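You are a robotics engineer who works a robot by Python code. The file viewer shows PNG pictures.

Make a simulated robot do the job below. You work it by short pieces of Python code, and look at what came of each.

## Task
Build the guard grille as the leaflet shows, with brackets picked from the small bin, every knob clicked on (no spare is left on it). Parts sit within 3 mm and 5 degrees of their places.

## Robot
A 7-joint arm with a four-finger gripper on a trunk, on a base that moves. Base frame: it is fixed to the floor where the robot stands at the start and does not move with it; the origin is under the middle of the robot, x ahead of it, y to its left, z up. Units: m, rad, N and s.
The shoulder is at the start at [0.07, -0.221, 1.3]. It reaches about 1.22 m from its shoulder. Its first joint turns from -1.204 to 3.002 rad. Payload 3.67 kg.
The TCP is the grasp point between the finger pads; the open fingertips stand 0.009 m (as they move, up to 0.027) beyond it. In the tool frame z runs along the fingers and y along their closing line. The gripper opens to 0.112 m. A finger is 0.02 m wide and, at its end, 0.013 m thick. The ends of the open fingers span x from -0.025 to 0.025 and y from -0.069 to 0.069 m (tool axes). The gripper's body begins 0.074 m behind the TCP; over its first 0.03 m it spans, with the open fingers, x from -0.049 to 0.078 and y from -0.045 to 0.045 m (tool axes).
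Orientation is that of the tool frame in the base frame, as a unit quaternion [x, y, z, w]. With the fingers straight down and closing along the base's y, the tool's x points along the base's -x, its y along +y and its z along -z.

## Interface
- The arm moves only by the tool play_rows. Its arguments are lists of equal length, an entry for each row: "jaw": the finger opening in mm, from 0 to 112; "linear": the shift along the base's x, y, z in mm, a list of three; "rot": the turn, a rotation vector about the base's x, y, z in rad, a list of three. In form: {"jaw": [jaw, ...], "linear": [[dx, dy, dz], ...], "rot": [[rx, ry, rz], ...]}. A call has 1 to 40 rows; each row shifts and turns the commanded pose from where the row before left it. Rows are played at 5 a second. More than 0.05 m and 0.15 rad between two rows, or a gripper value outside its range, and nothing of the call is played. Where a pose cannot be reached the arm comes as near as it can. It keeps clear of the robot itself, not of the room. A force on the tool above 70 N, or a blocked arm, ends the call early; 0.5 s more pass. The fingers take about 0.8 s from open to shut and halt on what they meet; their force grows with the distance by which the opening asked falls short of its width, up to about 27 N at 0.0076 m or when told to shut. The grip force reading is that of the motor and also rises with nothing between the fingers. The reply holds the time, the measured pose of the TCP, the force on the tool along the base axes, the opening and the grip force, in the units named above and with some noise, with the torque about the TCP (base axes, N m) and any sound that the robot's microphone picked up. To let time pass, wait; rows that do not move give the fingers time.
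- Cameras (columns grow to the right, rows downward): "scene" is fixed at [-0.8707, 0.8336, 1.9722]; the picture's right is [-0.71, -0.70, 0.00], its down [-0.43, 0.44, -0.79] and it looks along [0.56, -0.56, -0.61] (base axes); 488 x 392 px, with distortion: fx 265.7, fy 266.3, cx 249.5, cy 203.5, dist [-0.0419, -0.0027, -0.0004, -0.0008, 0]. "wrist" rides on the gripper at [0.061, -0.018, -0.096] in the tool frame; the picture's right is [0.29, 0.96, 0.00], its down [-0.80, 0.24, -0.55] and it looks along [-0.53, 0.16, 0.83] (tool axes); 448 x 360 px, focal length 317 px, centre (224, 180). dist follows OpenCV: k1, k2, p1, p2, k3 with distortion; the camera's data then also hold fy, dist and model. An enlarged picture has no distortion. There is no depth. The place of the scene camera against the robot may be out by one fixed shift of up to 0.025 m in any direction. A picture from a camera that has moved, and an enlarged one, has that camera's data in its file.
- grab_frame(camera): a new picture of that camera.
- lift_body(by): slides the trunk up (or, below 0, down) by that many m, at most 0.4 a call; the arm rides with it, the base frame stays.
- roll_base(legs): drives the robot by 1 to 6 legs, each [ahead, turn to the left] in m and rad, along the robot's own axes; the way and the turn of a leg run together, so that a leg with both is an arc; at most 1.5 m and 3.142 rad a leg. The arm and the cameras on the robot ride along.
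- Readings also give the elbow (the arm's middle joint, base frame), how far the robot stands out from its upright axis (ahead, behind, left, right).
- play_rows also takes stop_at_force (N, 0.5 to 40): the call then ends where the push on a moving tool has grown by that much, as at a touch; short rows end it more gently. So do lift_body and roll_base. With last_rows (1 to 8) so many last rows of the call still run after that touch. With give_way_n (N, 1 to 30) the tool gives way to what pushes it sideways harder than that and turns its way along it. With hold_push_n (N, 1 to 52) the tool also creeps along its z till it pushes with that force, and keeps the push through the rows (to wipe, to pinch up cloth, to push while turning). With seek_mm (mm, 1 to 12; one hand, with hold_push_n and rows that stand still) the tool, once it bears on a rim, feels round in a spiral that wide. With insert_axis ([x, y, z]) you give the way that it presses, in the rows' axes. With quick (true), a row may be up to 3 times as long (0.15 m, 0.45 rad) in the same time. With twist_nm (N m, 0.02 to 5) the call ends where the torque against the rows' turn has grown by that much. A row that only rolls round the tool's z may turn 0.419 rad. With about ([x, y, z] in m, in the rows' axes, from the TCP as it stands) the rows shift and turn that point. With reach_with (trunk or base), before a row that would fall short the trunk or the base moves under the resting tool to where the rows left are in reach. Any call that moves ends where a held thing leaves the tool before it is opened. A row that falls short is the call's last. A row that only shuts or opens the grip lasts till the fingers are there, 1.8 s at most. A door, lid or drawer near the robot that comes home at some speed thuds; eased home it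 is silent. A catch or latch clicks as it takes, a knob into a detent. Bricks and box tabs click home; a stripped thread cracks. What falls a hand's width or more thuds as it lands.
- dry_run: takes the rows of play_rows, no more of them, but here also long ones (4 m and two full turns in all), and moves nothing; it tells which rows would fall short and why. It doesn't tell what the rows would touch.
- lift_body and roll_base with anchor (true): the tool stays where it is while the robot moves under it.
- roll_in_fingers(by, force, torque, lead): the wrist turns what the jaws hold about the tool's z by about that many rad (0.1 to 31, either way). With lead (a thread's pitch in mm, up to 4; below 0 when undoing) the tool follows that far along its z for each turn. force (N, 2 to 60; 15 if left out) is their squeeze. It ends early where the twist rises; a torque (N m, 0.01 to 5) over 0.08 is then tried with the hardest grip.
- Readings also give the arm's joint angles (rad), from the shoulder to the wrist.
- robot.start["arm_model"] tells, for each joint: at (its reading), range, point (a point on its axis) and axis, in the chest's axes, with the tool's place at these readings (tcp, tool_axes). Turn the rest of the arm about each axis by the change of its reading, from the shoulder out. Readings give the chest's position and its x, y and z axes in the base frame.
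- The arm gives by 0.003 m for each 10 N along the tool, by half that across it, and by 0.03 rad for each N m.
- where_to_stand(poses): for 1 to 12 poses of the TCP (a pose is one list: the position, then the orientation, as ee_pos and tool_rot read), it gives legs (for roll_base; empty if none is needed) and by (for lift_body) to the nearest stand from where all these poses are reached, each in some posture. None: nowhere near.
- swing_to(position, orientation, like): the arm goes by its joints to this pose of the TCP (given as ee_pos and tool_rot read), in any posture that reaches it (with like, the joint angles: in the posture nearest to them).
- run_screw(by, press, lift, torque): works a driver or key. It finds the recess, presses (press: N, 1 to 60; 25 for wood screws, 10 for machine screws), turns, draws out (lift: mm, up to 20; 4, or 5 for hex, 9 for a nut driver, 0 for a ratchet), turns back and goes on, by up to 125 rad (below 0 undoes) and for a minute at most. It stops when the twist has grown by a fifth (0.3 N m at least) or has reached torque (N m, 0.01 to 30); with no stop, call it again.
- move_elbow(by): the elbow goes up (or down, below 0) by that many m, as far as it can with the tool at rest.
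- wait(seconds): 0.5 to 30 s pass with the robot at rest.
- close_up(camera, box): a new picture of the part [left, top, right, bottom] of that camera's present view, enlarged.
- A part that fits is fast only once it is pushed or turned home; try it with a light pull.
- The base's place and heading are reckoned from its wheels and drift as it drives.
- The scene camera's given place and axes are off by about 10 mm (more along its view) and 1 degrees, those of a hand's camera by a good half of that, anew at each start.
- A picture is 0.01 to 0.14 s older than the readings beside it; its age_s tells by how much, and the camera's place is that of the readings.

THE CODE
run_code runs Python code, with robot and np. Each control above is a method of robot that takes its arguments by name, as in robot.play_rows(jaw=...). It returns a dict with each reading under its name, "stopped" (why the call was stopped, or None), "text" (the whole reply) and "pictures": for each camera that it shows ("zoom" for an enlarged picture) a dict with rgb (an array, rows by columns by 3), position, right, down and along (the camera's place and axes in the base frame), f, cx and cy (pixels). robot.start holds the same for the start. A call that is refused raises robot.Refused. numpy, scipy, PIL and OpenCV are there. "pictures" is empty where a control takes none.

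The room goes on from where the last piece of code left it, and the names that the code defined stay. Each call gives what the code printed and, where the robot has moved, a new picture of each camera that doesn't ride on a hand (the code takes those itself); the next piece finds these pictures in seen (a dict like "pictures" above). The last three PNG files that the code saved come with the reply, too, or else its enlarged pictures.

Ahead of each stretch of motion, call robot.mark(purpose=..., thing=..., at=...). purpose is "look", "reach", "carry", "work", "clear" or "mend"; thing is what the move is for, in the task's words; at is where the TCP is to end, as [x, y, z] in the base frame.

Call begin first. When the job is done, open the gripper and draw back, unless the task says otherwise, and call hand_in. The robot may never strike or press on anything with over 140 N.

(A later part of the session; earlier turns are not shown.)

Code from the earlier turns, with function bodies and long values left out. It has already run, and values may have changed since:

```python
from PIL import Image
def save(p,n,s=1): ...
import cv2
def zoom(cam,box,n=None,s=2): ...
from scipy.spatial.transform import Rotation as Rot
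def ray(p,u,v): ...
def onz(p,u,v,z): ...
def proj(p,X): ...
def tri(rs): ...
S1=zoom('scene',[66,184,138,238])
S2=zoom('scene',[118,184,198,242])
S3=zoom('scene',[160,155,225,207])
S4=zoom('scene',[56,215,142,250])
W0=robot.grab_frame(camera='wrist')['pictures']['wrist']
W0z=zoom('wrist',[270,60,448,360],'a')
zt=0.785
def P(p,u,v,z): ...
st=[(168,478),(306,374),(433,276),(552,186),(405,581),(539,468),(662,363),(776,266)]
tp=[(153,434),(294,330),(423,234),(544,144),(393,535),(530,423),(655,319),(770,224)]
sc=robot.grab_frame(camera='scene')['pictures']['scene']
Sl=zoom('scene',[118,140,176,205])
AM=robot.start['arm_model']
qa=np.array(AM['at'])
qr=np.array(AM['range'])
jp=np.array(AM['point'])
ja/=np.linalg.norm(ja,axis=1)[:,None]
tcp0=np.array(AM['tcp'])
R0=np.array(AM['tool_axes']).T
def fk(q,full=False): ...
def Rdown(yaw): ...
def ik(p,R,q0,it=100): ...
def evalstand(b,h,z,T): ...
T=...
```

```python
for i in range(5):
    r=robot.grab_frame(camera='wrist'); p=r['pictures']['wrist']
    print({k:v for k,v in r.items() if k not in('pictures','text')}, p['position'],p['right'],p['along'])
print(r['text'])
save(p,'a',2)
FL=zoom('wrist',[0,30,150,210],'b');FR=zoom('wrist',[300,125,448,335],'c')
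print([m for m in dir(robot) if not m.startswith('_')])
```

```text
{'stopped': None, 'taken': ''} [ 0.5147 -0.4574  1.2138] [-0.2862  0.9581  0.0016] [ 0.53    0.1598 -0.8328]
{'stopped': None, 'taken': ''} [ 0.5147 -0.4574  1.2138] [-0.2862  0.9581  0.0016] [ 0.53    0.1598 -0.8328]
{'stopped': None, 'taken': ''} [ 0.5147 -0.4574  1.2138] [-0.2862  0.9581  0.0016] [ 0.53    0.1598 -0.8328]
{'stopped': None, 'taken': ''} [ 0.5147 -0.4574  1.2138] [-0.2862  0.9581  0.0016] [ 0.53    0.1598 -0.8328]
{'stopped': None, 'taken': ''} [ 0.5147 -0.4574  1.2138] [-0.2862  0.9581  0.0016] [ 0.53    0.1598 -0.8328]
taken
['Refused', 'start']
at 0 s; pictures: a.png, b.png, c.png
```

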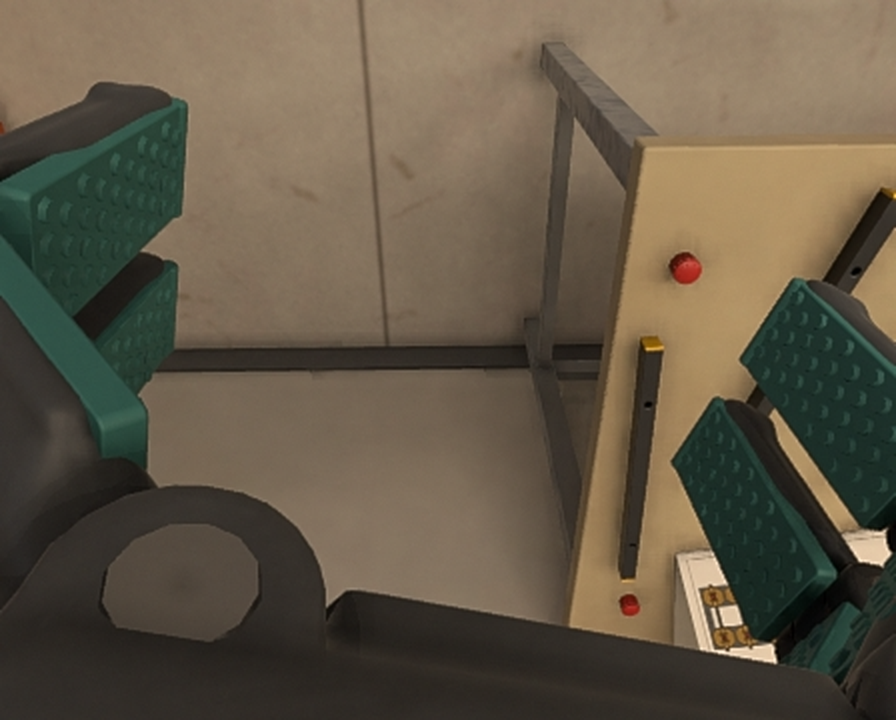

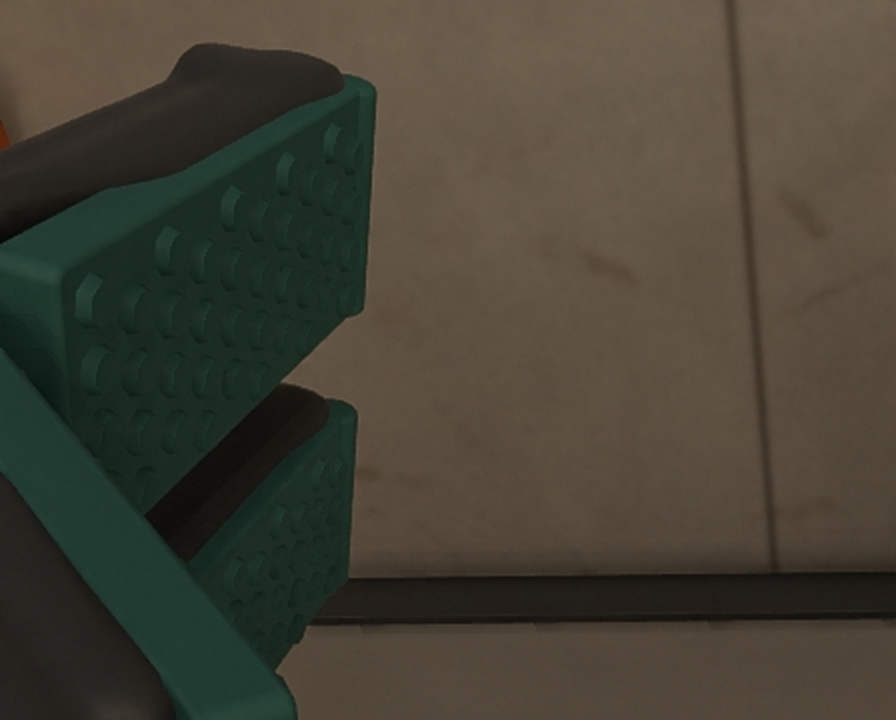

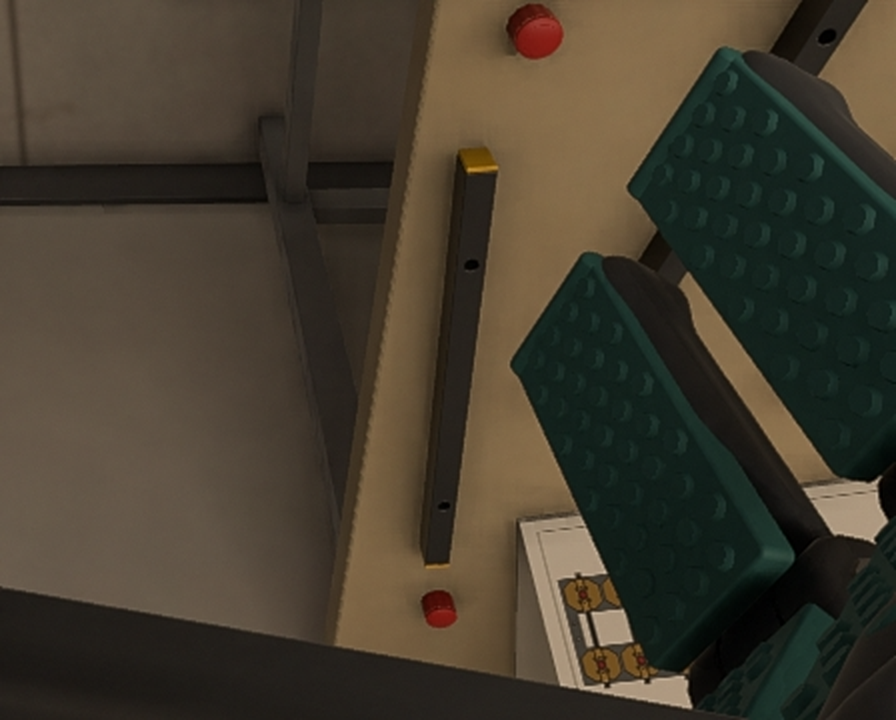

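```python
from scipy.optimize import least_squares
st0=robot.start
def camR(p):
    M=np.array([p['right'],p['down'],p['along']]).T; U,_,V=np.linalg.svd(M); return U@V
Rt=Rot.from_quat(st0['tool_rot']).as_matrix()
Rc_nom=Rt.T@camR(W0); tc_nom=Rt.T@(W0['position']-np.array(st0['ee_pos']))
print(Rc_nom.T,tc_nom)
def nrm(p,u,v): return np.array([(u-p['cx'])/p['f'],(v-p['cy'])/p['f']])
obs=[nrm(FL,u/2,v/2) for u,v in [(374,88),(363,312),(356,408),(348,578)]]+[nrm(FR,u/2,v/2) for u,v in [(724,49),(628,188),(588,254),(511,366)]]
obs=np.array(obs)
pts=np.array([[x,y,.009] for y in(-.056,.056) for x in(.025,.005,-.005,-.025)])
def pc(R,t,X):
    Y=(X-t)@R; return Y[:,:2]/Y[:,2:]
print((pc(Rc_nom,np.array([.061,-.018,-.096]),pts)-obs)*317)
def f(x):
    pts=np.array([[xx,y,.009] for y in(-.056,.056) for xx in(x[6],x[7],-x[7],-x[6])])
    return ((pc(Rot.from_rotvec(x[:3]).as_matrix()@Rc_nom,x[3:6],pts)-obs)*317).ravel()
s=least_squares(f,[0,0,0,.061,-.018,-.096,.025,.005]);print(s.x,s.fun)
print(np.sqrt(np.diag(np.linalg.inv(s.jac.T@s.jac)))*0.4)
```

```text
[[ 0.2882  0.9576 -0.001 ]
 [-0.7966  0.2392 -0.5551]
 [-0.5313  0.1608  0.8318]] [ 0.0621 -0.0178 -0.0946]
[[-17.5417   5.7763]
 [-17.0777   6.9832]
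 [-16.3139   7.666 ]
 [-16.0387   8.3316]
 [-12.1743   8.8212]
 [-11.6543  10.054 ]
 [-12.0971   9.2119]
 [-11.1934   9.3122]]
[ 0.0034 -0.0128  0.0115  0.0593 -0.0214 -0.0987  0.0247  0.005 ] [-0.0184 -0.1466 -0.2147 -0.158   0.2528  0.2155  0.0257  0.0368 -0.1442 -0.2222  0.1965  0.7129 -0.4161 -0.1242  0.3677 -0.2888]
[0.0053 0.0061 0.0026 0.0007 0.0008 0.0004 0.0001 0.0001]
at 0 s; pictures: none, as the robot has not moved
```

```python
from scipy.spatial.transform import Slerp
import pickle
CAL={'R':Rot.from_rotvec(s.x[:3]).as_matrix()@Rc_nom,'t':s.x[3:6].copy()}   # true camera in the tool frame
MNT={'R':Rc_nom.copy(),'t':np.array([.061,-.018,-.096])}                      # nominal mount
LOG=[(st0,W0)]; ST={'jaw':112.,'last':st0}
def hand(p):
    Rh=camR(p)@MNT['R'].T; return np.array(p['position'])-Rh@MNT['t'],Rh
def fix(p):
    t,Rh=hand(p); Rc=Rh@CAL['R']; q=dict(p); q.update(position=t+Rh@CAL['t'],right=Rc[:,0],down=Rc[:,1],along=Rc[:,2]); return q
def grab(n=None,s=2):
    p=robot.grab_frame(camera='wrist')['pictures']['wrist']
    if n: save(p,n,s)
    return p
def cur(): return hand(grab())
def yawof(R): return np.degrees(np.arctan2(-R[1,0],-R[0,0]))
def rows_for(p0,R0_,j0,wps,v=0.22,w=0.6,blend=0.04,nmin=2):
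    P=[np.array(p0)]+[np.array(x[0],float) for x in wps];Rs=[R0_]+[x[1] for x in wps];J=[j0]+[x[2] for x in wps]
    n=len(P)-1
    L=np.array([max(np.linalg.norm(P[i+1]-P[i])/v,Rot.from_matrix(Rs[i+1]@Rs[i].T).magnitude()/w,abs(J[i+1]-J[i])/130,1e-3) for i in range(n)])
    C=np.r_[0,np.cumsum(L)];sl=Slerp(C,Rot.from_matrix(np.array(Rs)));Pa=np.array(P)
    def lin(s): return np.array([np.interp(s,C,Pa[:,k]) for k in range(3)])
    def pos(s):
        for i in range(1,n):
            b=min(blend/v,L[i-1]/2,L[i]/2)
            if abs(s-C[i])<b:
                a=(s-C[i]+b)/(2*b);return (1-a)**2*lin(C[i]-b)+2*a*(1-a)*Pa[i]+a*a*lin(C[i]+b)
        return lin(s)
    Tt=C[-1];ta=min(0.5,Tt);N=max(nmin,int(np.ceil((Tt+ta)/0.2)));tt=np.linspace(0,Tt+ta,N+1)[1:]
    def prof(t):
        if t<ta: return t*t/(2*ta)
        if t>Tt: return Tt-(Tt+ta-t)**2/(2*ta)
        return t-ta/2
    jaw=[];li=[];ro=[];pp=P[0];RR=Rs[0]
    for t in tt:
        s_=min(max(prof(t),0),Tt);p=pos(s_);R=sl(s_).as_matrix()
        li.append([float(x) for x in (p-pp)*1000]);ro.append([float(x) for x in Rot.from_matrix(R@RR.T).as_rotvec()]);jaw.append(float(np.interp(s_,C,J)));pp=p;RR=R
    return dict(jaw=jaw,linear=li,rot=ro)
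def report(r,tag=''):
    ST['last']=r;p=grab();LOG.append(({k:v for k,v in r.items() if k!='pictures'},{k:v for k,v in p.items() if k!='rgb'}));t,R=hand(p)
    extra=[l for l in r['text'].split('\n') if not l.split(':')[0] in ('time','ee_pos','tool_rot','wrist_force','torque','gripper_width','grip_force','joint angles','elbow','trunk travel left (down, up)','robot x, y, heading','stands out','chest position','chest axes')]
    print(tag,'t',r['time'],'p',t,'yaw %.2f'%yawof(R),'z',R[:,2],'F',r['wrist_force'],'M',r['torque'],'w',r['gripper_width'],'g',r['grip_force'],'q',np.round(r['joint angles'],2),'STOP' if r['stopped'] else '',r['stopped'] or '',extra)
    return r
def go(wps,v=0.22,w=0.6,blend=0.04,dry=False,nmin=2,tail=0,**kw):
    p0,R0_=cur();rows=rows_for(p0,R0_,ST['jaw'],wps,v,w,blend,nmin)
    for i in range(tail): rows['jaw'].append(rows['jaw'][-1]);rows['linear'].append([0,0,0]);rows['rot'].append([0,0,0])
    if dry: print(len(rows['jaw']),robot.dry_run(**rows)['text']);return
    r=robot.play_rows(**rows,**kw);ST['jaw']=rows['jaw'][-1];return report(r)
def Rd(deg): return Rdown(np.radians(deg))
def mark(pu,th,at): robot.mark(purpose=pu,thing=th,at=[float(x) for x in at])
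mark('reach','bar',[.677,-.005,.814])
go([([.595,-.2,1.02],Rd(4),112)])
W1=grab('a')
```

```text
t 2.2 p [ 0.5962 -0.2026  1.0202] yaw 3.76 z [ 0.0055 -0.0034 -1.    ] F [0.3, 0.3, -0.1] M [-0.03, 0.02, 0.02] w 0.1116 g 0.1 q [ 1.91  0.91  1.03  2.18  1.59  1.24 -2.  ]   ["joints allow a turn about the tool's z of: [4.887, -0.873]"]
at 2 s; pictures: scene, a.png
```

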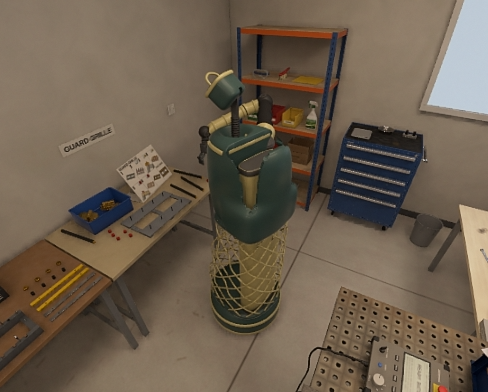

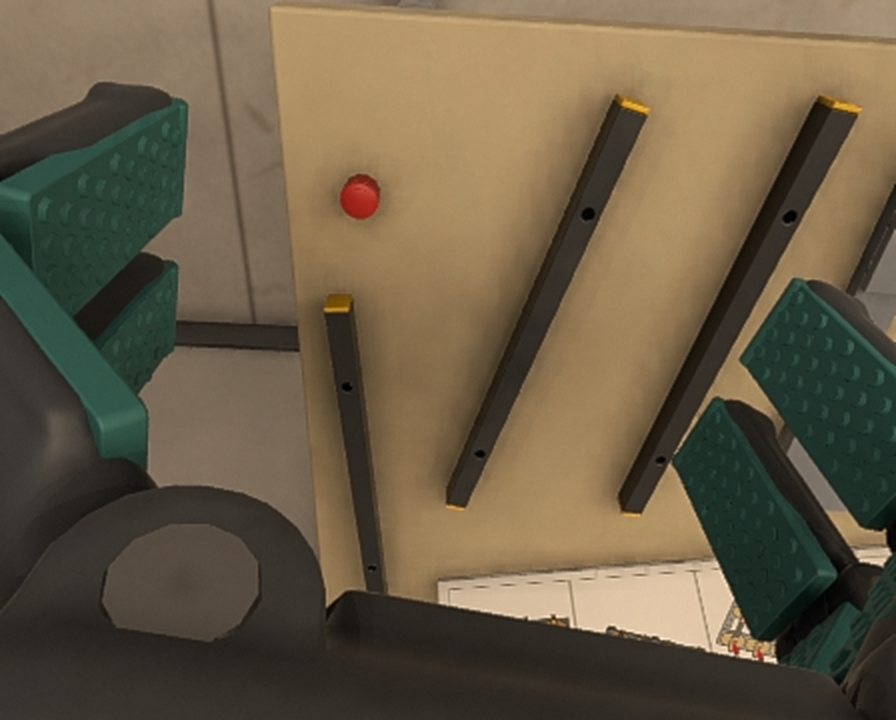

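```python
def zat(u,v,k=6,cam='wrist'):
    W,H=(448,360) if cam=='wrist' else (488,392)
    w,h=W/k/2,H/k/2;u=min(max(u,w),W-w);v=min(max(v,h),H-h)
    return zoom(cam,[u-w,v-h,u+w,v+h])
def zX(X,k=6,p=None):
    p=p or grab();u,v=proj(fix(p),X)[0];return zat(u,v,k)
def sheet(ims,n,cols=3,s=1):
    h,w=ims[0].shape[:2];rows=(len(ims)+cols-1)//cols;M=np.zeros((rows*h,cols*w,3),np.uint8)
    for i,im in enumerate(ims): M[i//cols*h:i//cols*h+h,i%cols*w:i%cols*w+w]=im
    im=Image.fromarray(M)
    if s!=1: im=im.resize((int(im.width*s),int(im.height*s)),Image.LANCZOS)
    im.save(n+'.png')
Z1={}
for n,(u,v) in {'b3n':(346,386),'b3f':(371,568),'b2n':(588,214),'b2f':(480,454),'b1n':(790,216),'b1f':(660,460)}.items(): Z1[n]=zat(u/2,v/2)
sheet([z['rgb'] for z in Z1.values()],'a')
print({a:b for a,b in Z1['b1n'].items() if a!='rgb'})
Sg=zoom('scene',[175,110,235,180],'b')
K1=zat(180,98);save(K1,'c',2)
```

```text
{'position': array([ 0.536 , -0.2242,  1.1159]), 'right': array([-0.3504,  0.9366, -0.0041]), 'down': array([0.7762, 0.2928, 0.5585]), 'along': array([ 0.5242,  0.1925, -0.8295]), 'f': 1901.7, 'cx': -802.0, 'cy': 612.0, 'age_s': 0.041}
at 2 s; pictures: a.png, b.png, c.png
```

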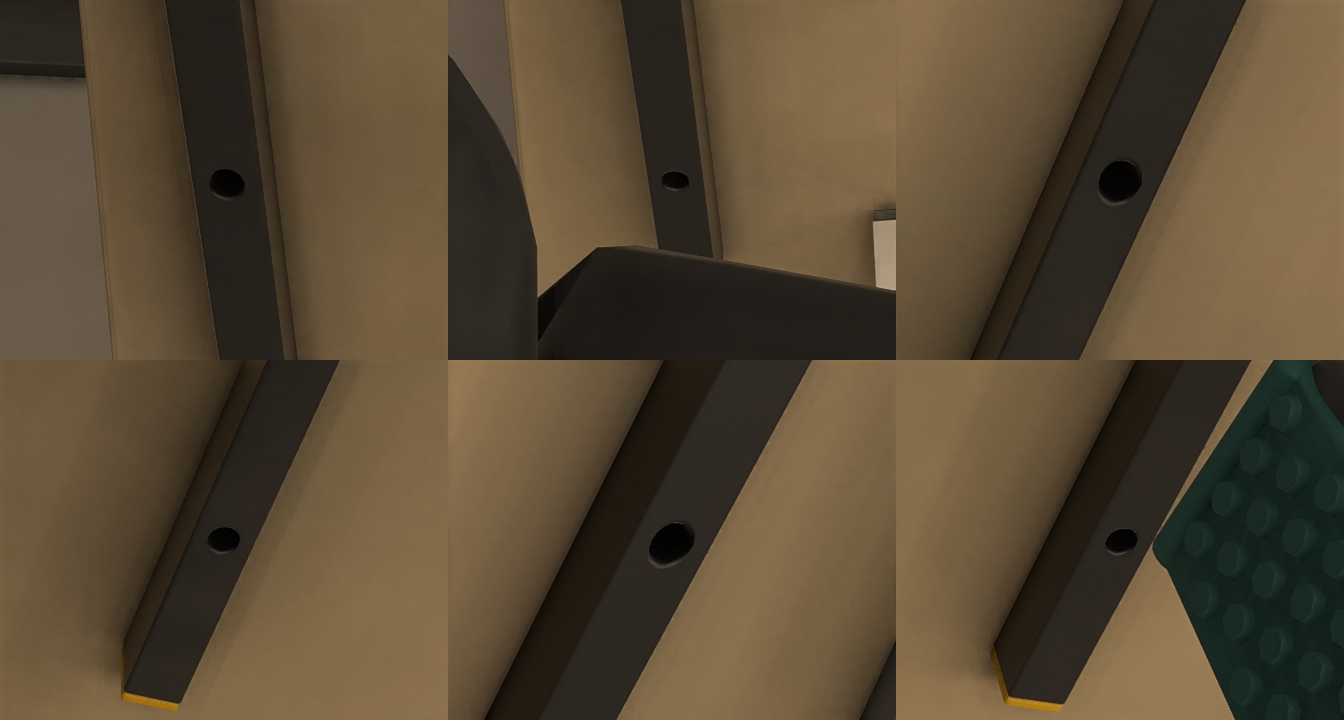

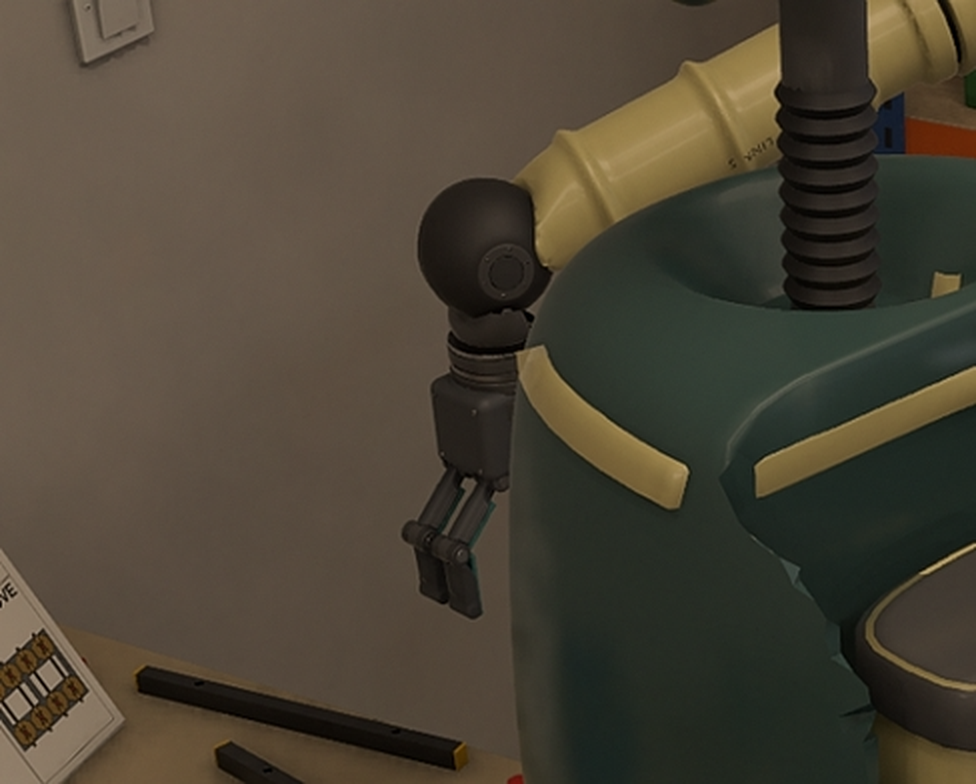

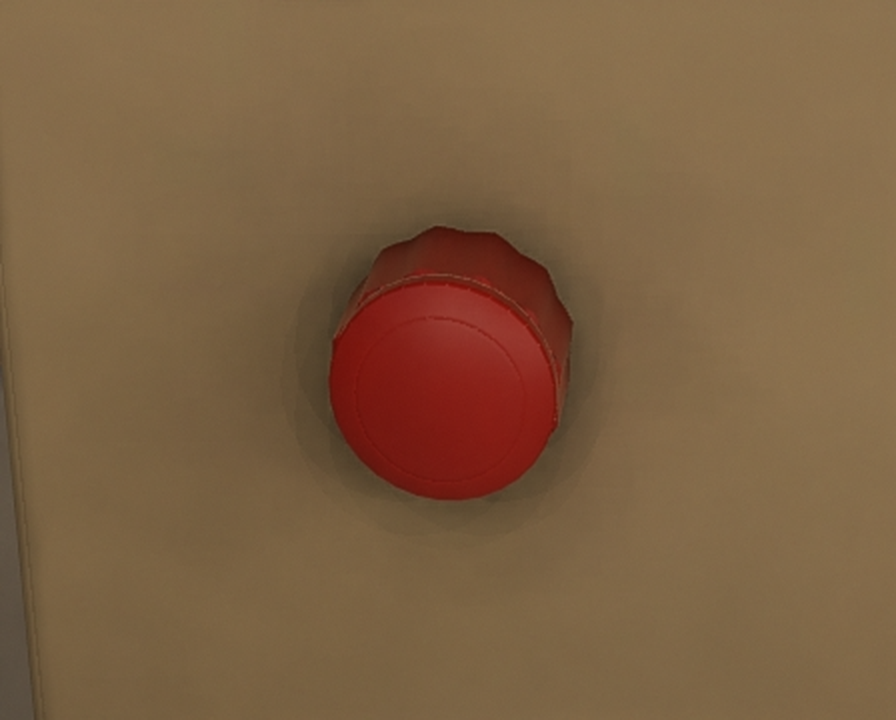

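```python
from scipy import ndimage as ndi
OBS=[]
def meta(p): return {k:v for k,v in p.items() if k!='rgb'}
def hole(z,c=None):
    g=cv2.GaussianBlur(z['rgb'].astype(np.float32).mean(2),(0,0),1.0);c=np.array(c if c is not None else (224,180),float)
    lab,n=ndi.label(g<max(16,g.min()+8));best=None
    for i in range(1,n+1):
        yy,xx=np.nonzero(lab==i)
        if len(xx)<80: continue
        d=np.hypot(xx.mean()-c[0],yy.mean()-c[1])
        if best is None or d<best[0]: best=(d,i)
    m=lab==best[1];dt=ndi.distance_transform_edt(~m);r=np.sqrt(m.sum()/np.pi)
    bg=np.median(g[(dt>0.4*r)&(dt<0.55*r)])
    mm=(g<(bg+g[m].mean())/2)&(dt<.3*r)|m
    mm2=mm|((g>bg+5)&(dt<.33*r))
    yy,xx=np.nonzero(mm2);hull=cv2.convexHull(np.c_[xx,yy].astype(np.int32));M=cv2.moments(hull)
    u,v=M['m10']/M['m00'],M['m01']/M['m00'];vis=z['rgb'].copy();cv2.polylines(vis,[hull],True,(0,255,0),1)
    return u+.5,v+.5,vis
vs=[]
for n,z in Z1.items():
    u,v,vis=hole(z);OBS.append((n,meta(z),u,v));vs.append(vis[120:240,164:284]);print(n,onz(fix(z),u,v,.80))
sheet(vs,'b',3,3)
go([([.60,-.02,.93],Rd(8.6),112)])
W2=grab('a')
```

```text
b3n [ 0.7878 -0.2088  0.8   ]
b3f [ 0.955  -0.1444  0.8   ]
b2n [ 0.6333 -0.1187  0.8   ]
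b2f [ 0.8114 -0.1094  0.8   ]
b1n [ 0.5982 -0.0186  0.8   ]
b1f [0.774  0.0082 0.8   ]
 t 4.3 p [ 0.5995 -0.0149  0.9311] yaw 8.81 z [-0.0096  0.0026 -1.    ] F [0.8, -0.9, 0.2] M [0.03, 0.01, 0.0] w 0.1116 g 0.0 q [ 1.73  0.51  1.07  2.04  1.52  1.13 -1.79]   ["joints allow a turn about the tool's z of: [4.712, -1.222]"]
at 4 s; pictures: scene, b.png, a.png
```

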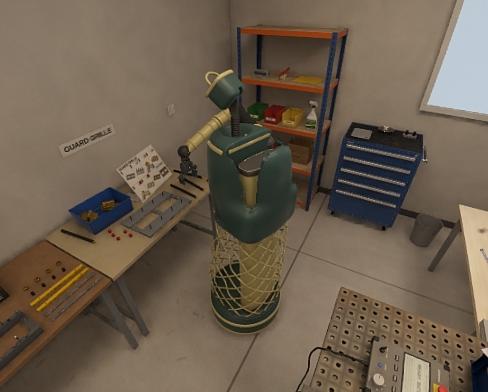

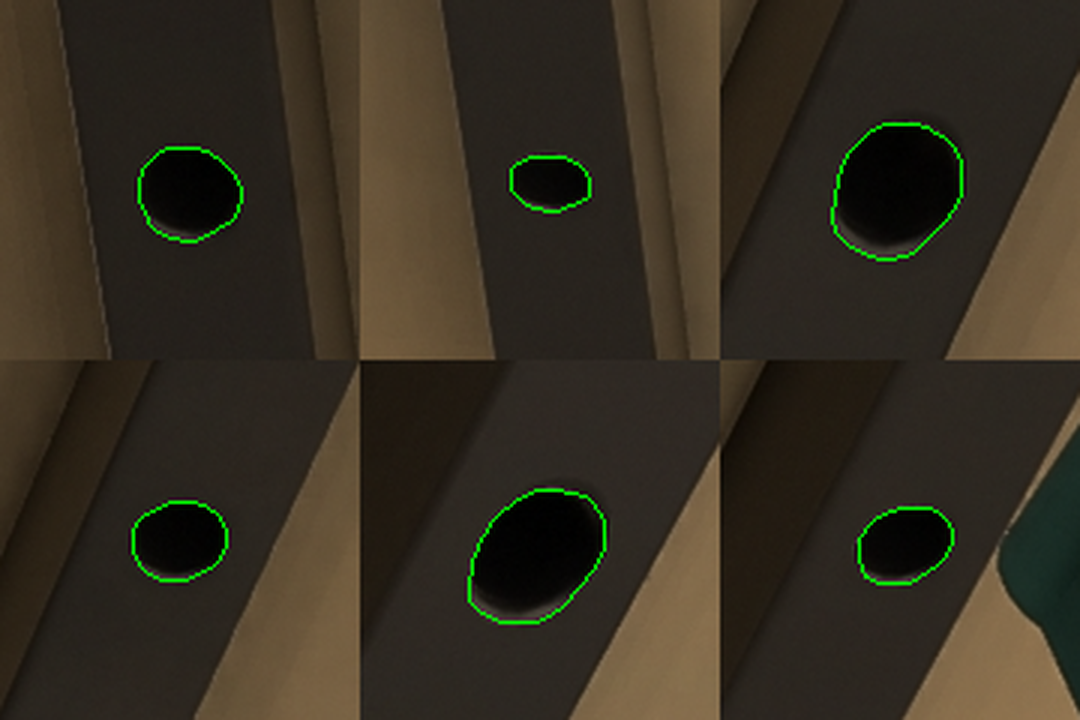

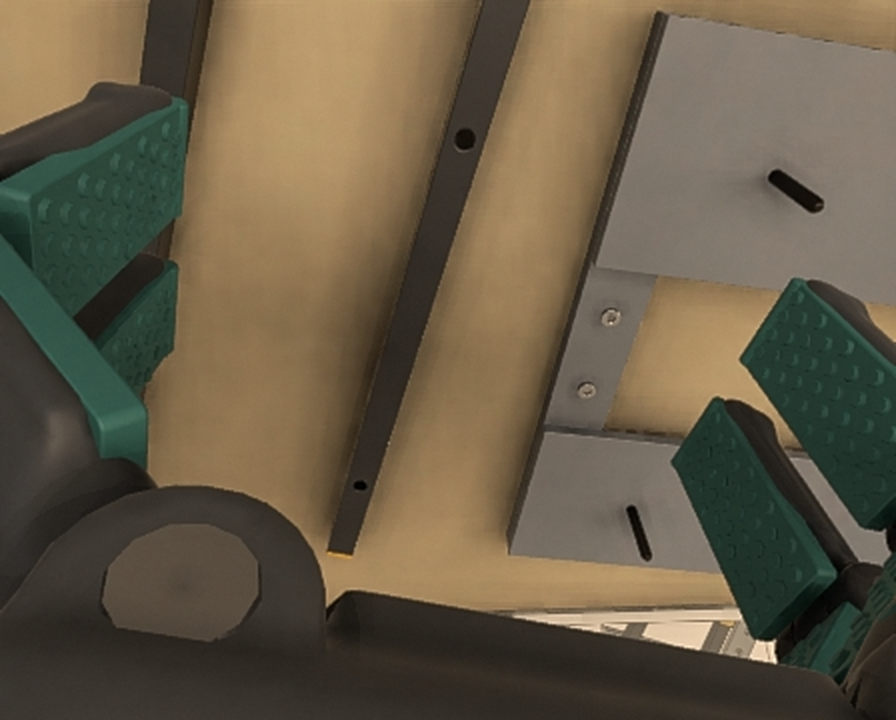

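```python
for r,p in LOG:
    t,R=hand(p);Rm=Rot.from_quat(r['tool_rot']).as_matrix()
    q=np.array(r['joint angles']);pf,Rf=fk(q);Rc=np.array(r['chest axes']).T
    print(r['ee_pos'],t-r['ee_pos'],Rot.from_matrix(R@Rm.T).as_rotvec(),'fk',Rc@pf+r['chest position']-t,Rot.from_matrix(R@(Rc@Rf).T).as_rotvec(),r['chest position'],r['robot x, y, heading'])
Z2={n:zat(u/2,v/2) for n,(u,v) in {'b1n':(464,139),'b1f':(360,485),'s4n':(798,192),'s4f':(640,533),'sc1':(610,316),'sc2':(587,390)}.items()}
vs=[]
for n in('b1n','b1f'):
    z=Z2[n];u,v,vis=hole(z);OBS.append((n,meta(z),u,v));vs.append(vis)
    print(n,tri([ray(fix(o[1]),o[2],o[3]) for o in OBS if o[0]==n]))
sheet(vs+[z['rgb'] for z in list(Z2.values())[2:]],'a')
save(Z2['s4n'],'b',2);save(Z2['s4f'],'c',2)
```

```text
[0.5766, -0.4397, 1.1191] [-0.0011  0.0002 -0.0014] [ 0. -0. -0.] fk [-0.0013  0.0019  0.0007] [-0.0003  0.0023 -0.0037] [-0.0009, -0.0008, 1.2987] [0.0033, 0.0001, 0.002]
[0.5963, -0.2015, 1.0192] [-0.0001 -0.0011  0.001 ] [-0.0016  0.0005 -0.0004] fk [-0.0012  0.0022 -0.0011] [-0.0008  0.0011 -0.0016] [-0.001, -0.0007, 1.2987] [0.0033, 0.0001, 0.002]
[0.5984, -0.014, 0.9308] [ 0.0011 -0.0009  0.0003] [-0.0009  0.0033 -0.0024] fk [-0.0015  0.0013  0.0006] [-0.0004  0.0006 -0.0036] [0.0006, -0.0009, 1.302] [0.0033, 0.0001, 0.002]
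b1n (array([ 0.5999, -0.013 ,  0.7916]), [5.479823930297505e-05, 5.479823930277851e-05])
b1f (array([0.7793, 0.0133, 0.7938]), [0.0006442477328393151, 0.0006442477328391019])
at 4 s; pictures: a.png, b.png, c.png
```

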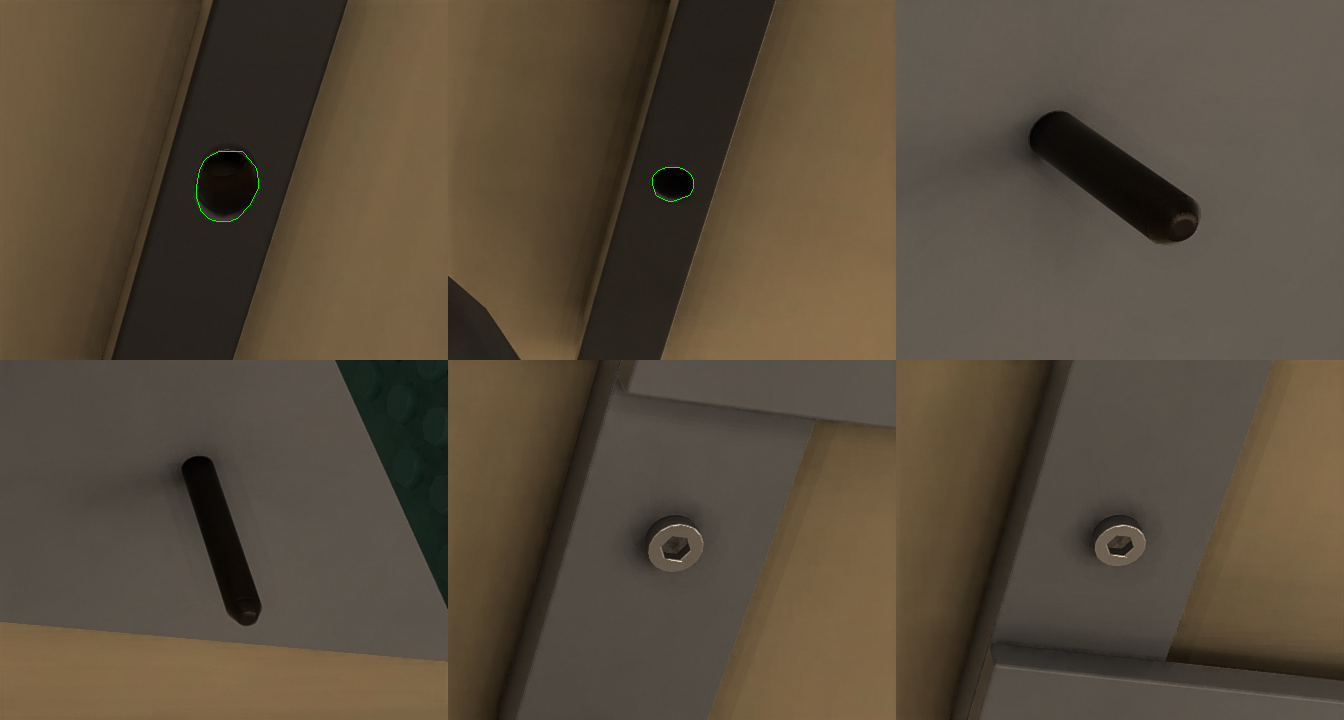

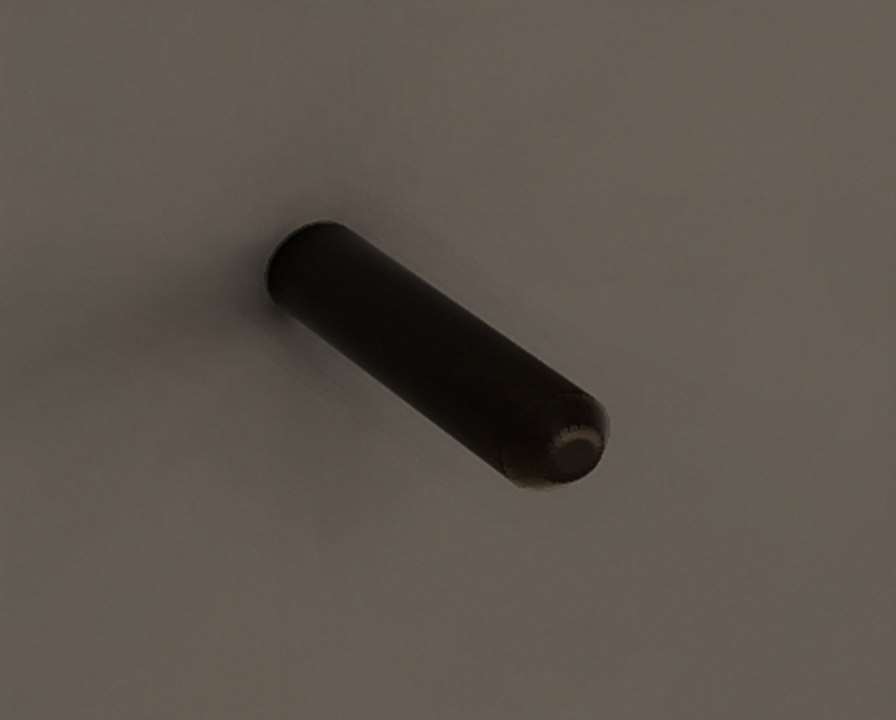

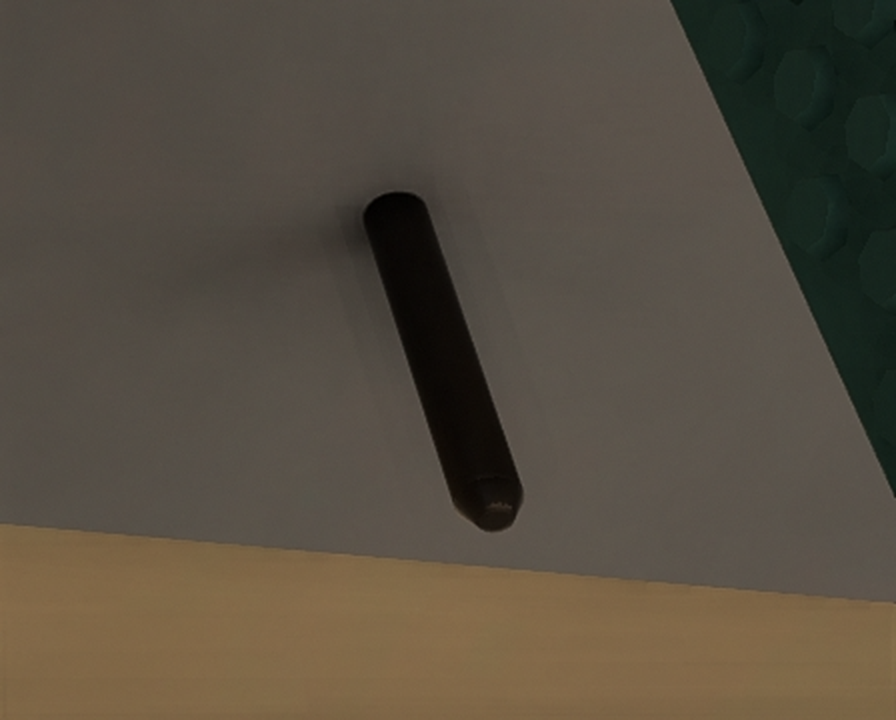

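```python
for n,z,c in [('b3n',FR,(471,265)),('b3f',FR,(444,506)),('b2n',FR,(827,37))]:
    OBS.append((n,meta(z),c[0]/2+.25,c[1]/2+.25))
FOBS=obs.copy()
def bundle(extra=None,verbose=True):
    names=sorted(set(o[0] for o in OBS));cnt={n:sum(o[0]==n for o in OBS) for n in names}
    H=[hand(o[1]) for o in OBS];nr=np.array([nrm(o[1],o[2],o[3]) for o in OBS])
    grp=lambda n:{'b':0,'s':1,'t':2}.get(n[0])
    z0=[.793,.825,.79]
    X0=[]
    for n in names:
        o=[o for o in OBS if o[0]==n][0];X0+=list(onz(fix(o[1]),o[2],o[3],z0[grp(n)] if grp(n) is not None else .79))
    def f(x):
        Rc=Rot.from_rotvec(x[:3]).as_matrix()@Rc_nom;tc=x[3:6];X=dict(zip(names,x[12:].reshape(-1,3)));res=[]
        for o,(t,Rh),m in zip(OBS,H,nr):
            Y=(X[o[0]]-(t+Rh@tc))@(Rh@Rc);res+=list((Y[:2]/Y[2]-m)/np.hypot(.0007,.0002/Y[2]))
        fp=np.array([[xx,y,.009] for y in(-.056,.056) for xx in(x[6],x[7],-x[7],-x[6])])
        Rf=Rot.from_rotvec(x[-0+0:3]*0).as_matrix()
        res+=list(((pc(Rc,tc,fp)-FOBS)/0.0018).ravel())
        for n in names:
            if grp(n) is not None: res.append((X[n][2]-x[8+grp(n)])/.0002)
            if n[0] in 'bs' and n[-1]=='n' and n[:-1]+'f' in X: res.append((np.linalg.norm(X[n]-X[n[:-1]+'f'])-x[11])/.0002)
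        res+=[(x[9]-x[8]-.031)/.005,(x[10]-x[8])/.01]
        return np.array(res)
    x0=np.r_[Rot.from_matrix(CAL['R']@Rc_nom.T).as_rotvec(),CAL['t'],.0247,.005,z0,.18,X0]
    s=least_squares(f,x0,loss='soft_l1',f_scale=2,x_scale=1e-3)
    sd=np.sqrt(np.diag(np.linalg.pinv(s.jac.T@s.jac)))
    CAL['R']=Rot.from_rotvec(s.x[:3]).as_matrix()@Rc_nom;CAL['t']=s.x[3:6].copy()
    X=dict(zip(names,s.x[12:].reshape(-1,3)))
    if verbose:
        print('x',s.x[:12]);print('sd',sd[:12])
        print('res',[(o[0],np.round(r,1).tolist()) for o,r in zip(OBS,s.fun[:2*len(OBS)].reshape(-1,2))]);print('fing',np.round(s.fun[2*len(OBS):2*len(OBS)+16],1))
        for n in names: print(n,X[n],cnt[n])
    return X,s.x
OBS.append(('s4n',meta(Z2['s4n']),575/2,455/2));OBS.append(('s4f',meta(Z2['s4f']),497/2,517/2))
X,xs=bundle()
```

```text
x [-0.0056 -0.0104  0.0097  0.0589 -0.0227 -0.0984  0.0247  0.005   0.7967  0.8281  0.7967  0.1801]
sd [0.0019 0.0026 0.0015 0.0003 0.0003 0.0002 0.0001 0.0001 0.001  0.0011 0.01   0.0007]
res [('b3n', [0.6, -0.4]), ('b3f', [0.8, -1.1]), ('b2n', [0.6, 0.1]), ('b2f', [-0.0, 0.0]), ('b1n', [1.3, 0.8]), ('b1f', [0.6, 0.2]), ('b1n', [-0.9, -0.5]), ('b1f', [-0.5, 0.1]), ('b3n', [-0.7, 0.5]), ('b3f', [-0.9, 0.8]), ('b2n', [-0.8, -0.2]), ('s4n', [-0.0, 0.0]), ('s4f', [0.0, -0.0])]
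fing [ 0.1  0.1 -0.5  0.2  0.2  1.  -0.4  0.9 -0.3 -0.8  0.5  0.5 -0.5 -1.   1.  -1.4]
b1f [0.7765 0.0139 0.7966] 2
b1n [ 0.5984 -0.0131  0.7966] 2
b2f [ 0.8136 -0.106   0.7967] 1
b2n [ 0.6337 -0.1154  0.7967] 2
b3f [ 0.957  -0.1413  0.7967] 2
b3n [ 0.789  -0.2064  0.7967] 2
s4f [0.7338 0.1514 0.8281] 1
s4n [0.5614 0.0991 0.8281] 1
at 4 s; pictures: none, as the robot has not moved
```

```python
def ortho(p,c,yaw,z,size=(0.06,0.06),res=1e-4):
    # top view on plane z about c; picture up = direction yaw
    a=np.radians(yaw);U=np.array([np.cos(a),np.sin(a),0]);V=np.array([-np.sin(a),np.cos(a),0])
    w,h=int(size[0]/res),int(size[1]/res);jj,ii=np.meshgrid(np.arange(w)+.5-w/2,np.arange(h)+.5-h/2)
    Xw=np.array([c[0],c[1],z])-jj[...,None]*res*V-ii[...,None]*res*U
    uv=proj(p,Xw.reshape(-1,3)).reshape(h,w,2).astype(np.float32)-.5
    return cv2.remap(p['rgb'],uv[...,0],uv[...,1],cv2.INTER_CUBIC)
im=ortho(fix(Z1['b1n']),X['b1n'],8.6,.7967,(.05,.01)).astype(float).mean(2)[:10].mean(0);g=np.abs(np.gradient(ndi.gaussian_filter1d(im,1)))
pk=[i for i in range(1,499) if g[i]>g[i-1] and g[i]>=g[i+1] and g[i]>1];print([(250-i)/10 for i in pk])
o=fix(Z1['b1n'])['position'];dv=(X['b1n']-o)@np.array([-np.sin(.15),np.cos(.15),0]);print(dv,o[2]-.7967)
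# commanded pose
p1,R1=hand(W1);p2,R2=hand(W2)
ST['cp']=np.array([.595,-.2,1.02])+np.array([.6,-.02,.93])-p1;ST['cR']=Rd(8.6)@R1.T@Rd(4)
def go(wps,v=0.22,w=0.6,blend=0.04,dry=False,nmin=2,tail=0,**kw):
    rows=rows_for(ST['cp'],ST['cR'],ST['jaw'],wps,v,w,blend,nmin)
    for i in range(tail): rows['jaw'].append(rows['jaw'][-1]);rows['linear'].append([0,0,0]);rows['rot'].append([0,0,0])
    if dry: print(len(rows['jaw']),robot.dry_run(**rows)['text']);return
    r=robot.play_rows(**rows,**kw);ST['jaw']=rows['jaw'][-1];ST['cp']=np.array(wps[-1][0],float);ST['cR']=wps[-1][1];report(r)
    t,R=cur()
    print('   err mm',np.round((t-ST['cp'])*1000,1),'mrad',np.round(Rot.from_matrix(R@ST['cR'].T).as_rotvec()*1000,1))
    if r['stopped']: ST['cp'],ST['cR']=t,R
    return r
def pair(n):
    a,b=X[n+'n'],X[n+'f'];return (a+b)/2,np.degrees(np.arctan2(*(b-a)[[1,0]]))
c,yw=pair('b1');print(c,yw)
mark('reach','bar',[c[0],c[1],.813])
go([([c[0]-.005,c[1],.87],Rd(yw),50),([c[0],c[1],.835],Rd(yw),44)],v=.15)
W3=grab('a')
```

```text
[8.0, 6.9, 6.5, 6.1, -7.7, -17.4, -17.9, -18.6]
0.2042892102736831 0.3216602095106258
[0.6874 0.0004 0.7966] 8.600481395658946
 t 6.3 p [0.6861 0.0026 0.8352] yaw 8.79 z [ 0.0027  0.0018 -1.    ] F [0.5, 0.1, -0.1] M [-0.01, 0.02, -0.01] w 0.0448 g 0.0 q [ 1.59  0.41  1.04  1.75  1.49  1.05 -1.94]   ["joints allow a turn about the tool's z of: [4.887, -1.047]"]
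   err mm [-1.4  2.2  0.2] mrad [ 1.8 -2.7  3.4]
at 6 s; pictures: scene, a.png
```

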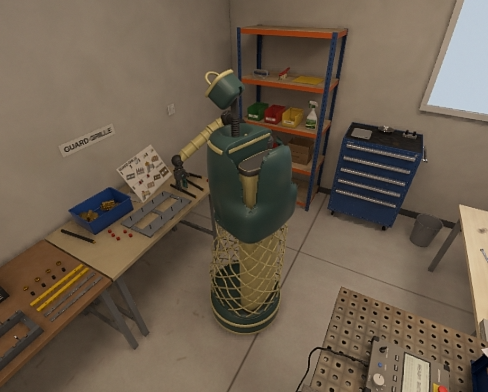

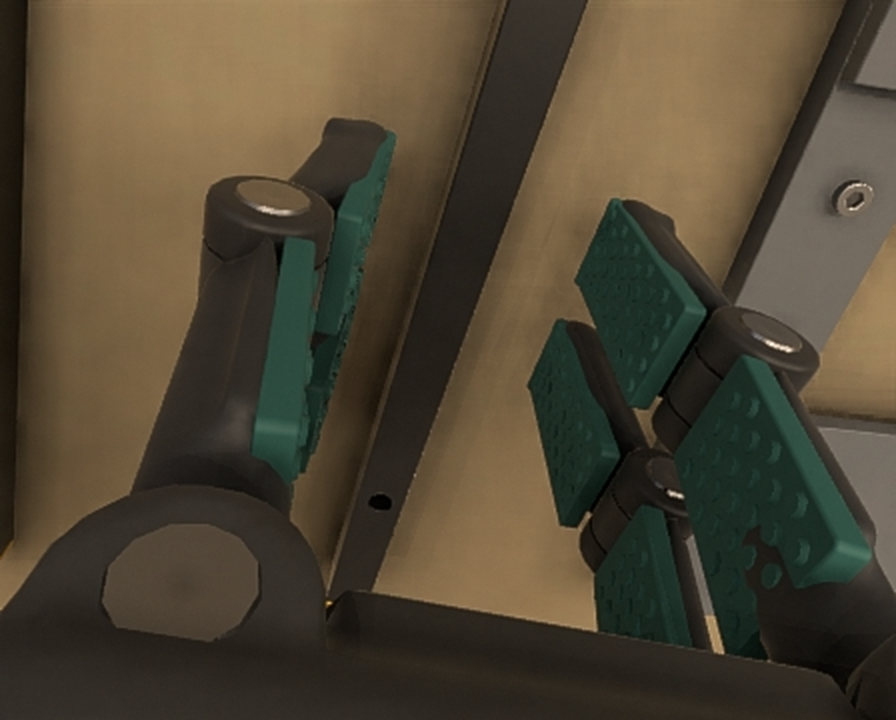

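```python
z=zat(190,251);u,v,vis=hole(z);OBS.append(('b1f',meta(z),u,v));print(onz(fix(z),u,v,.7967))
def screw(z,c=(224,180)):
    g=cv2.GaussianBlur(z['rgb'].astype(np.float32),(0,0),1);m=(g[...,0]-g[...,2]>17)&(g[...,0]>100)&(g[...,2]>0.68*g[...,0])
    lab,n=ndi.label(ndi.binary_fill_holes(m));best=min([(np.hypot(*(np.array(ndi.center_of_mass(lab==i))[::-1]-c)),i) for i in range(1,n+1) if (lab==i).sum()>300])
    yy,xx=np.nonzero(lab==best[1]);hull=cv2.convexHull(np.c_[xx,yy].astype(np.int32));M=cv2.moments(hull);vis=z['rgb'].copy();cv2.polylines(vis,[hull],True,(0,255,0),1)
    return M['m10']/M['m00']+.5,M['m01']/M['m00']+.5,vis
z2=zat(853/2,198/2);zf=zat(290,140,3);zg=zat(190,85,6)
sheet([vis,z2['rgb'],zf['rgb'],zg['rgb']],'a',2,1.5)
def tool_on(p,u,v,axis,val):
    d=CAL['R']@np.r_[nrm(p,u,v),1];return CAL['t']+d*(val-CAL['t'][axis])/d[axis]
for uv in[(616,200),(577,282),(561,322),(529,385)]: print(tool_on(W3,uv[0]/2,uv[1]/2,1,.0224))
```

```text
[0.7736 0.0149 0.7967]
[0.0251 0.0224 0.0236]
[0.0056 0.0224 0.0246]
[-0.0041  0.0224  0.0234]
[-0.0241  0.0224  0.0255]
at 6 s; pictures: a.png
```

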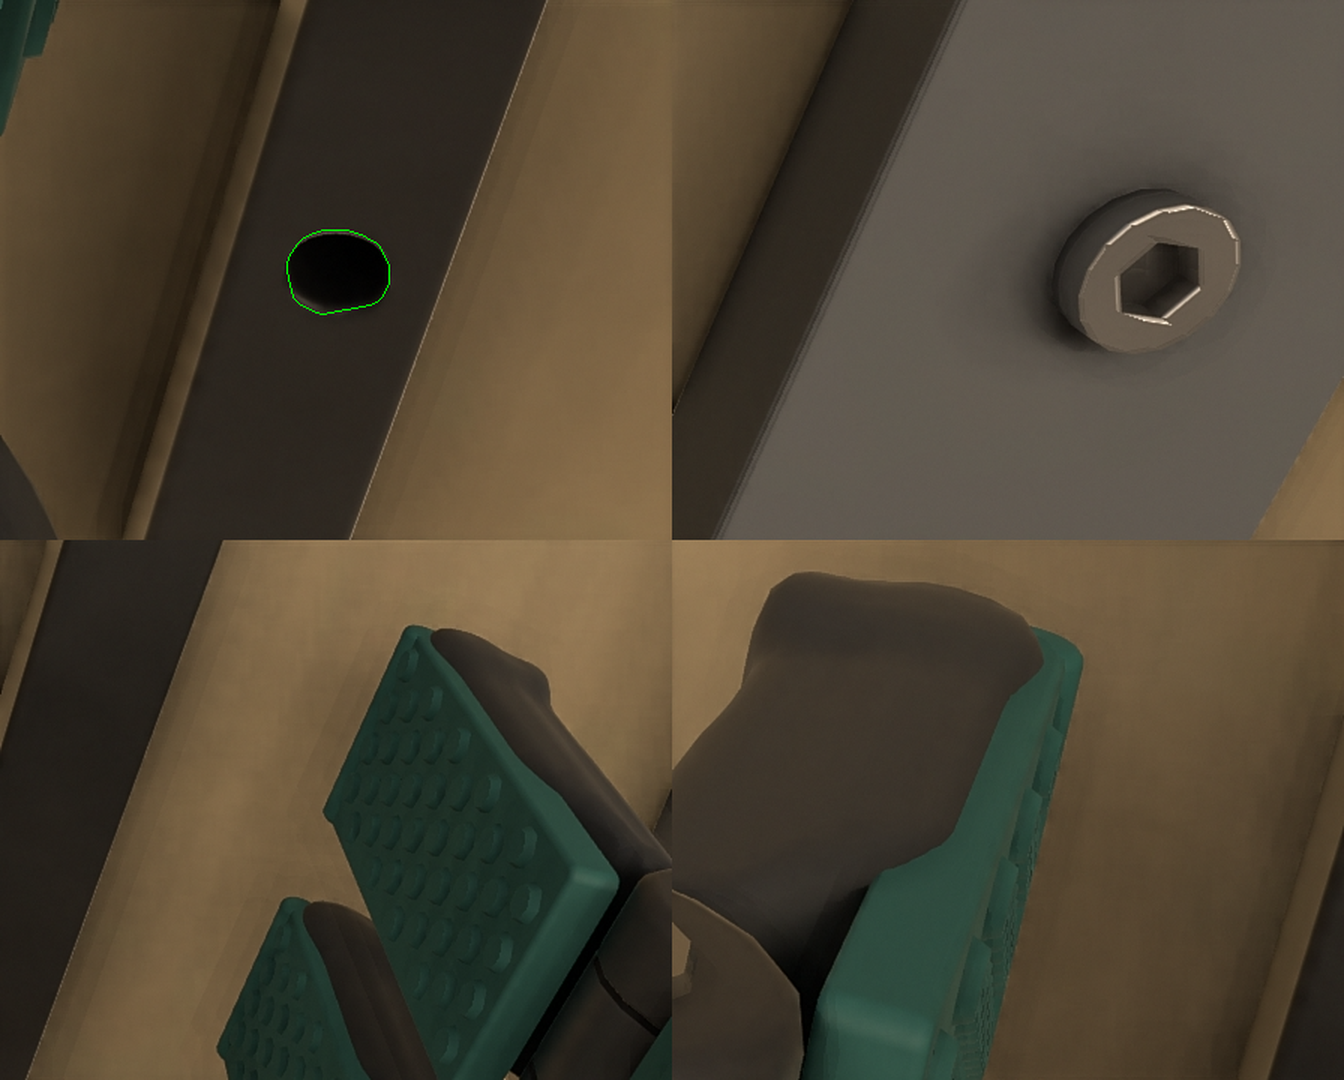

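```python
OBS.append(('t1',meta(Z2['sc1']),228.2,187.3));OBS.append(('t1',meta(z2),324.8,186.9));OBS.append(('t2',meta(Z2['sc2']),224.3,185.3))
X,xs=bundle()
r,p=LOG[-1];t,R=hand(p);Rm=Rot.from_quat(r['tool_rot']).as_matrix();q=np.array(r['joint angles']);pf,Rf=fk(q);Rc=np.array(r['chest axes']).T
print(r['ee_pos'],t-r['ee_pos'],Rot.from_matrix(R@Rm.T).as_rotvec(),'fk',Rc@pf+r['chest position']-t,Rot.from_matrix(R@(Rc@Rf).T).as_rotvec(),r['chest position'],r['robot x, y, heading'])
```

```text
x [-0.0082 -0.0039  0.0092  0.0581 -0.0231 -0.0987  0.0246  0.0049  0.7968  0.8285  0.7948  0.1788]
sd [0.002  0.002  0.0014 0.0003 0.0003 0.0002 0.0001 0.0001 0.0009 0.0011 0.001  0.0007]
res [('b3n', [0.6, -0.8]), ('b3f', [0.3, -0.5]), ('b2n', [1.5, -0.2]), ('b2f', [0.1, -0.6]), ('b1n', [-0.0, 1.4]), ('b1f', [2.0, -0.5]), ('b1n', [0.2, -1.3]), ('b1f', [1.1, -0.8]), ('b3n', [-0.7, 0.6]), ('b3f', [-0.4, 0.9]), ('b2n', [-2.5, 0.4]), ('s4n', [-0.0, 0.0]), ('s4f', [0.0, -0.0]), ('b1f', [-4.1, 2.2]), ('t1', [0.1, 0.1]), ('t1', [-0.0, -0.1]), ('t2', [0.0, 0.0])]
fing [ 0.4  0.1 -0.5  0.3  0.1  1.1 -0.8  1.2 -0.7 -1.   0.6  0.3 -0.3 -1.2  1.4 -1.5]
b1f [0.774  0.0141 0.7966] 3
b1n [ 0.5973 -0.0128  0.7968] 2
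b2f [ 0.8107 -0.1061  0.7968] 1
b2n [ 0.6321 -0.1148  0.7968] 2
b3f [ 0.953  -0.1413  0.7968] 2
b3n [ 0.7864 -0.206   0.7968] 2
s4f [0.732  0.1504 0.8285] 1
s4n [0.5607 0.0991 0.8285] 1
t1 [0.6386 0.0773 0.7948] 2
t2 [0.6764 0.0886 0.7948] 1
[0.687, 0.0018, 0.8355] [-0.0009  0.0008 -0.0003] [-0.0023 -0.001  -0.0007] fk [-0.0003 -0.0004 -0.0006] [-0.0017  0.0002 -0.0018] [0.0001, -0.0008, 1.3012] [0.0033, 0.0001, 0.002]
at 6 s; pictures: none, as the robot has not moved
```

```python
for i in range(3):
    r=robot.wait(seconds=0.5);z=zat(190,251);u,v,vis=hole(z);t,R=hand(z);print(r['time'],r['ee_pos'],t,Rot.from_matrix(R@ST['cR'].T).as_rotvec(),round(u,1),round(v,1),onz(fix(z),u,v,.7967),r['joint angles'],z['age_s'])
print([o for o in OBS if o[0]=='b1f'][-1][2:])
```

```text
6.8 [0.6871, 0.0018, 0.8358] [0.6862 0.0025 0.8355] [ 0.0022 -0.0036  0.0035] 225.3 176.9 [0.7727 0.0146 0.7967] [1.595, 0.407, 1.045, 1.747, 1.492, 1.054, -1.941] 0.018
7.3 [0.6872, 0.0015, 0.8355] [0.6863 0.0022 0.8353] [ 0.0022 -0.0036  0.0034] 228.4 179.1 [0.7728 0.0146 0.7967] [1.593, 0.407, 1.044, 1.747, 1.492, 1.054, -1.941] 0.029
7.8 [0.6872, 0.0015, 0.8355] [0.6863 0.0022 0.8353] [ 0.0022 -0.0036  0.0033] 228.1 179.5 [0.7728 0.0146 0.7967] [1.593, 0.407, 1.044, 1.747, 1.492, 1.054, -1.941] 0.04
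(225.02913523559636, 181.20536788017927)
at 8 s; pictures: scene, 067_zoom.png, 069_zoom.png, 071_zoom.png
```

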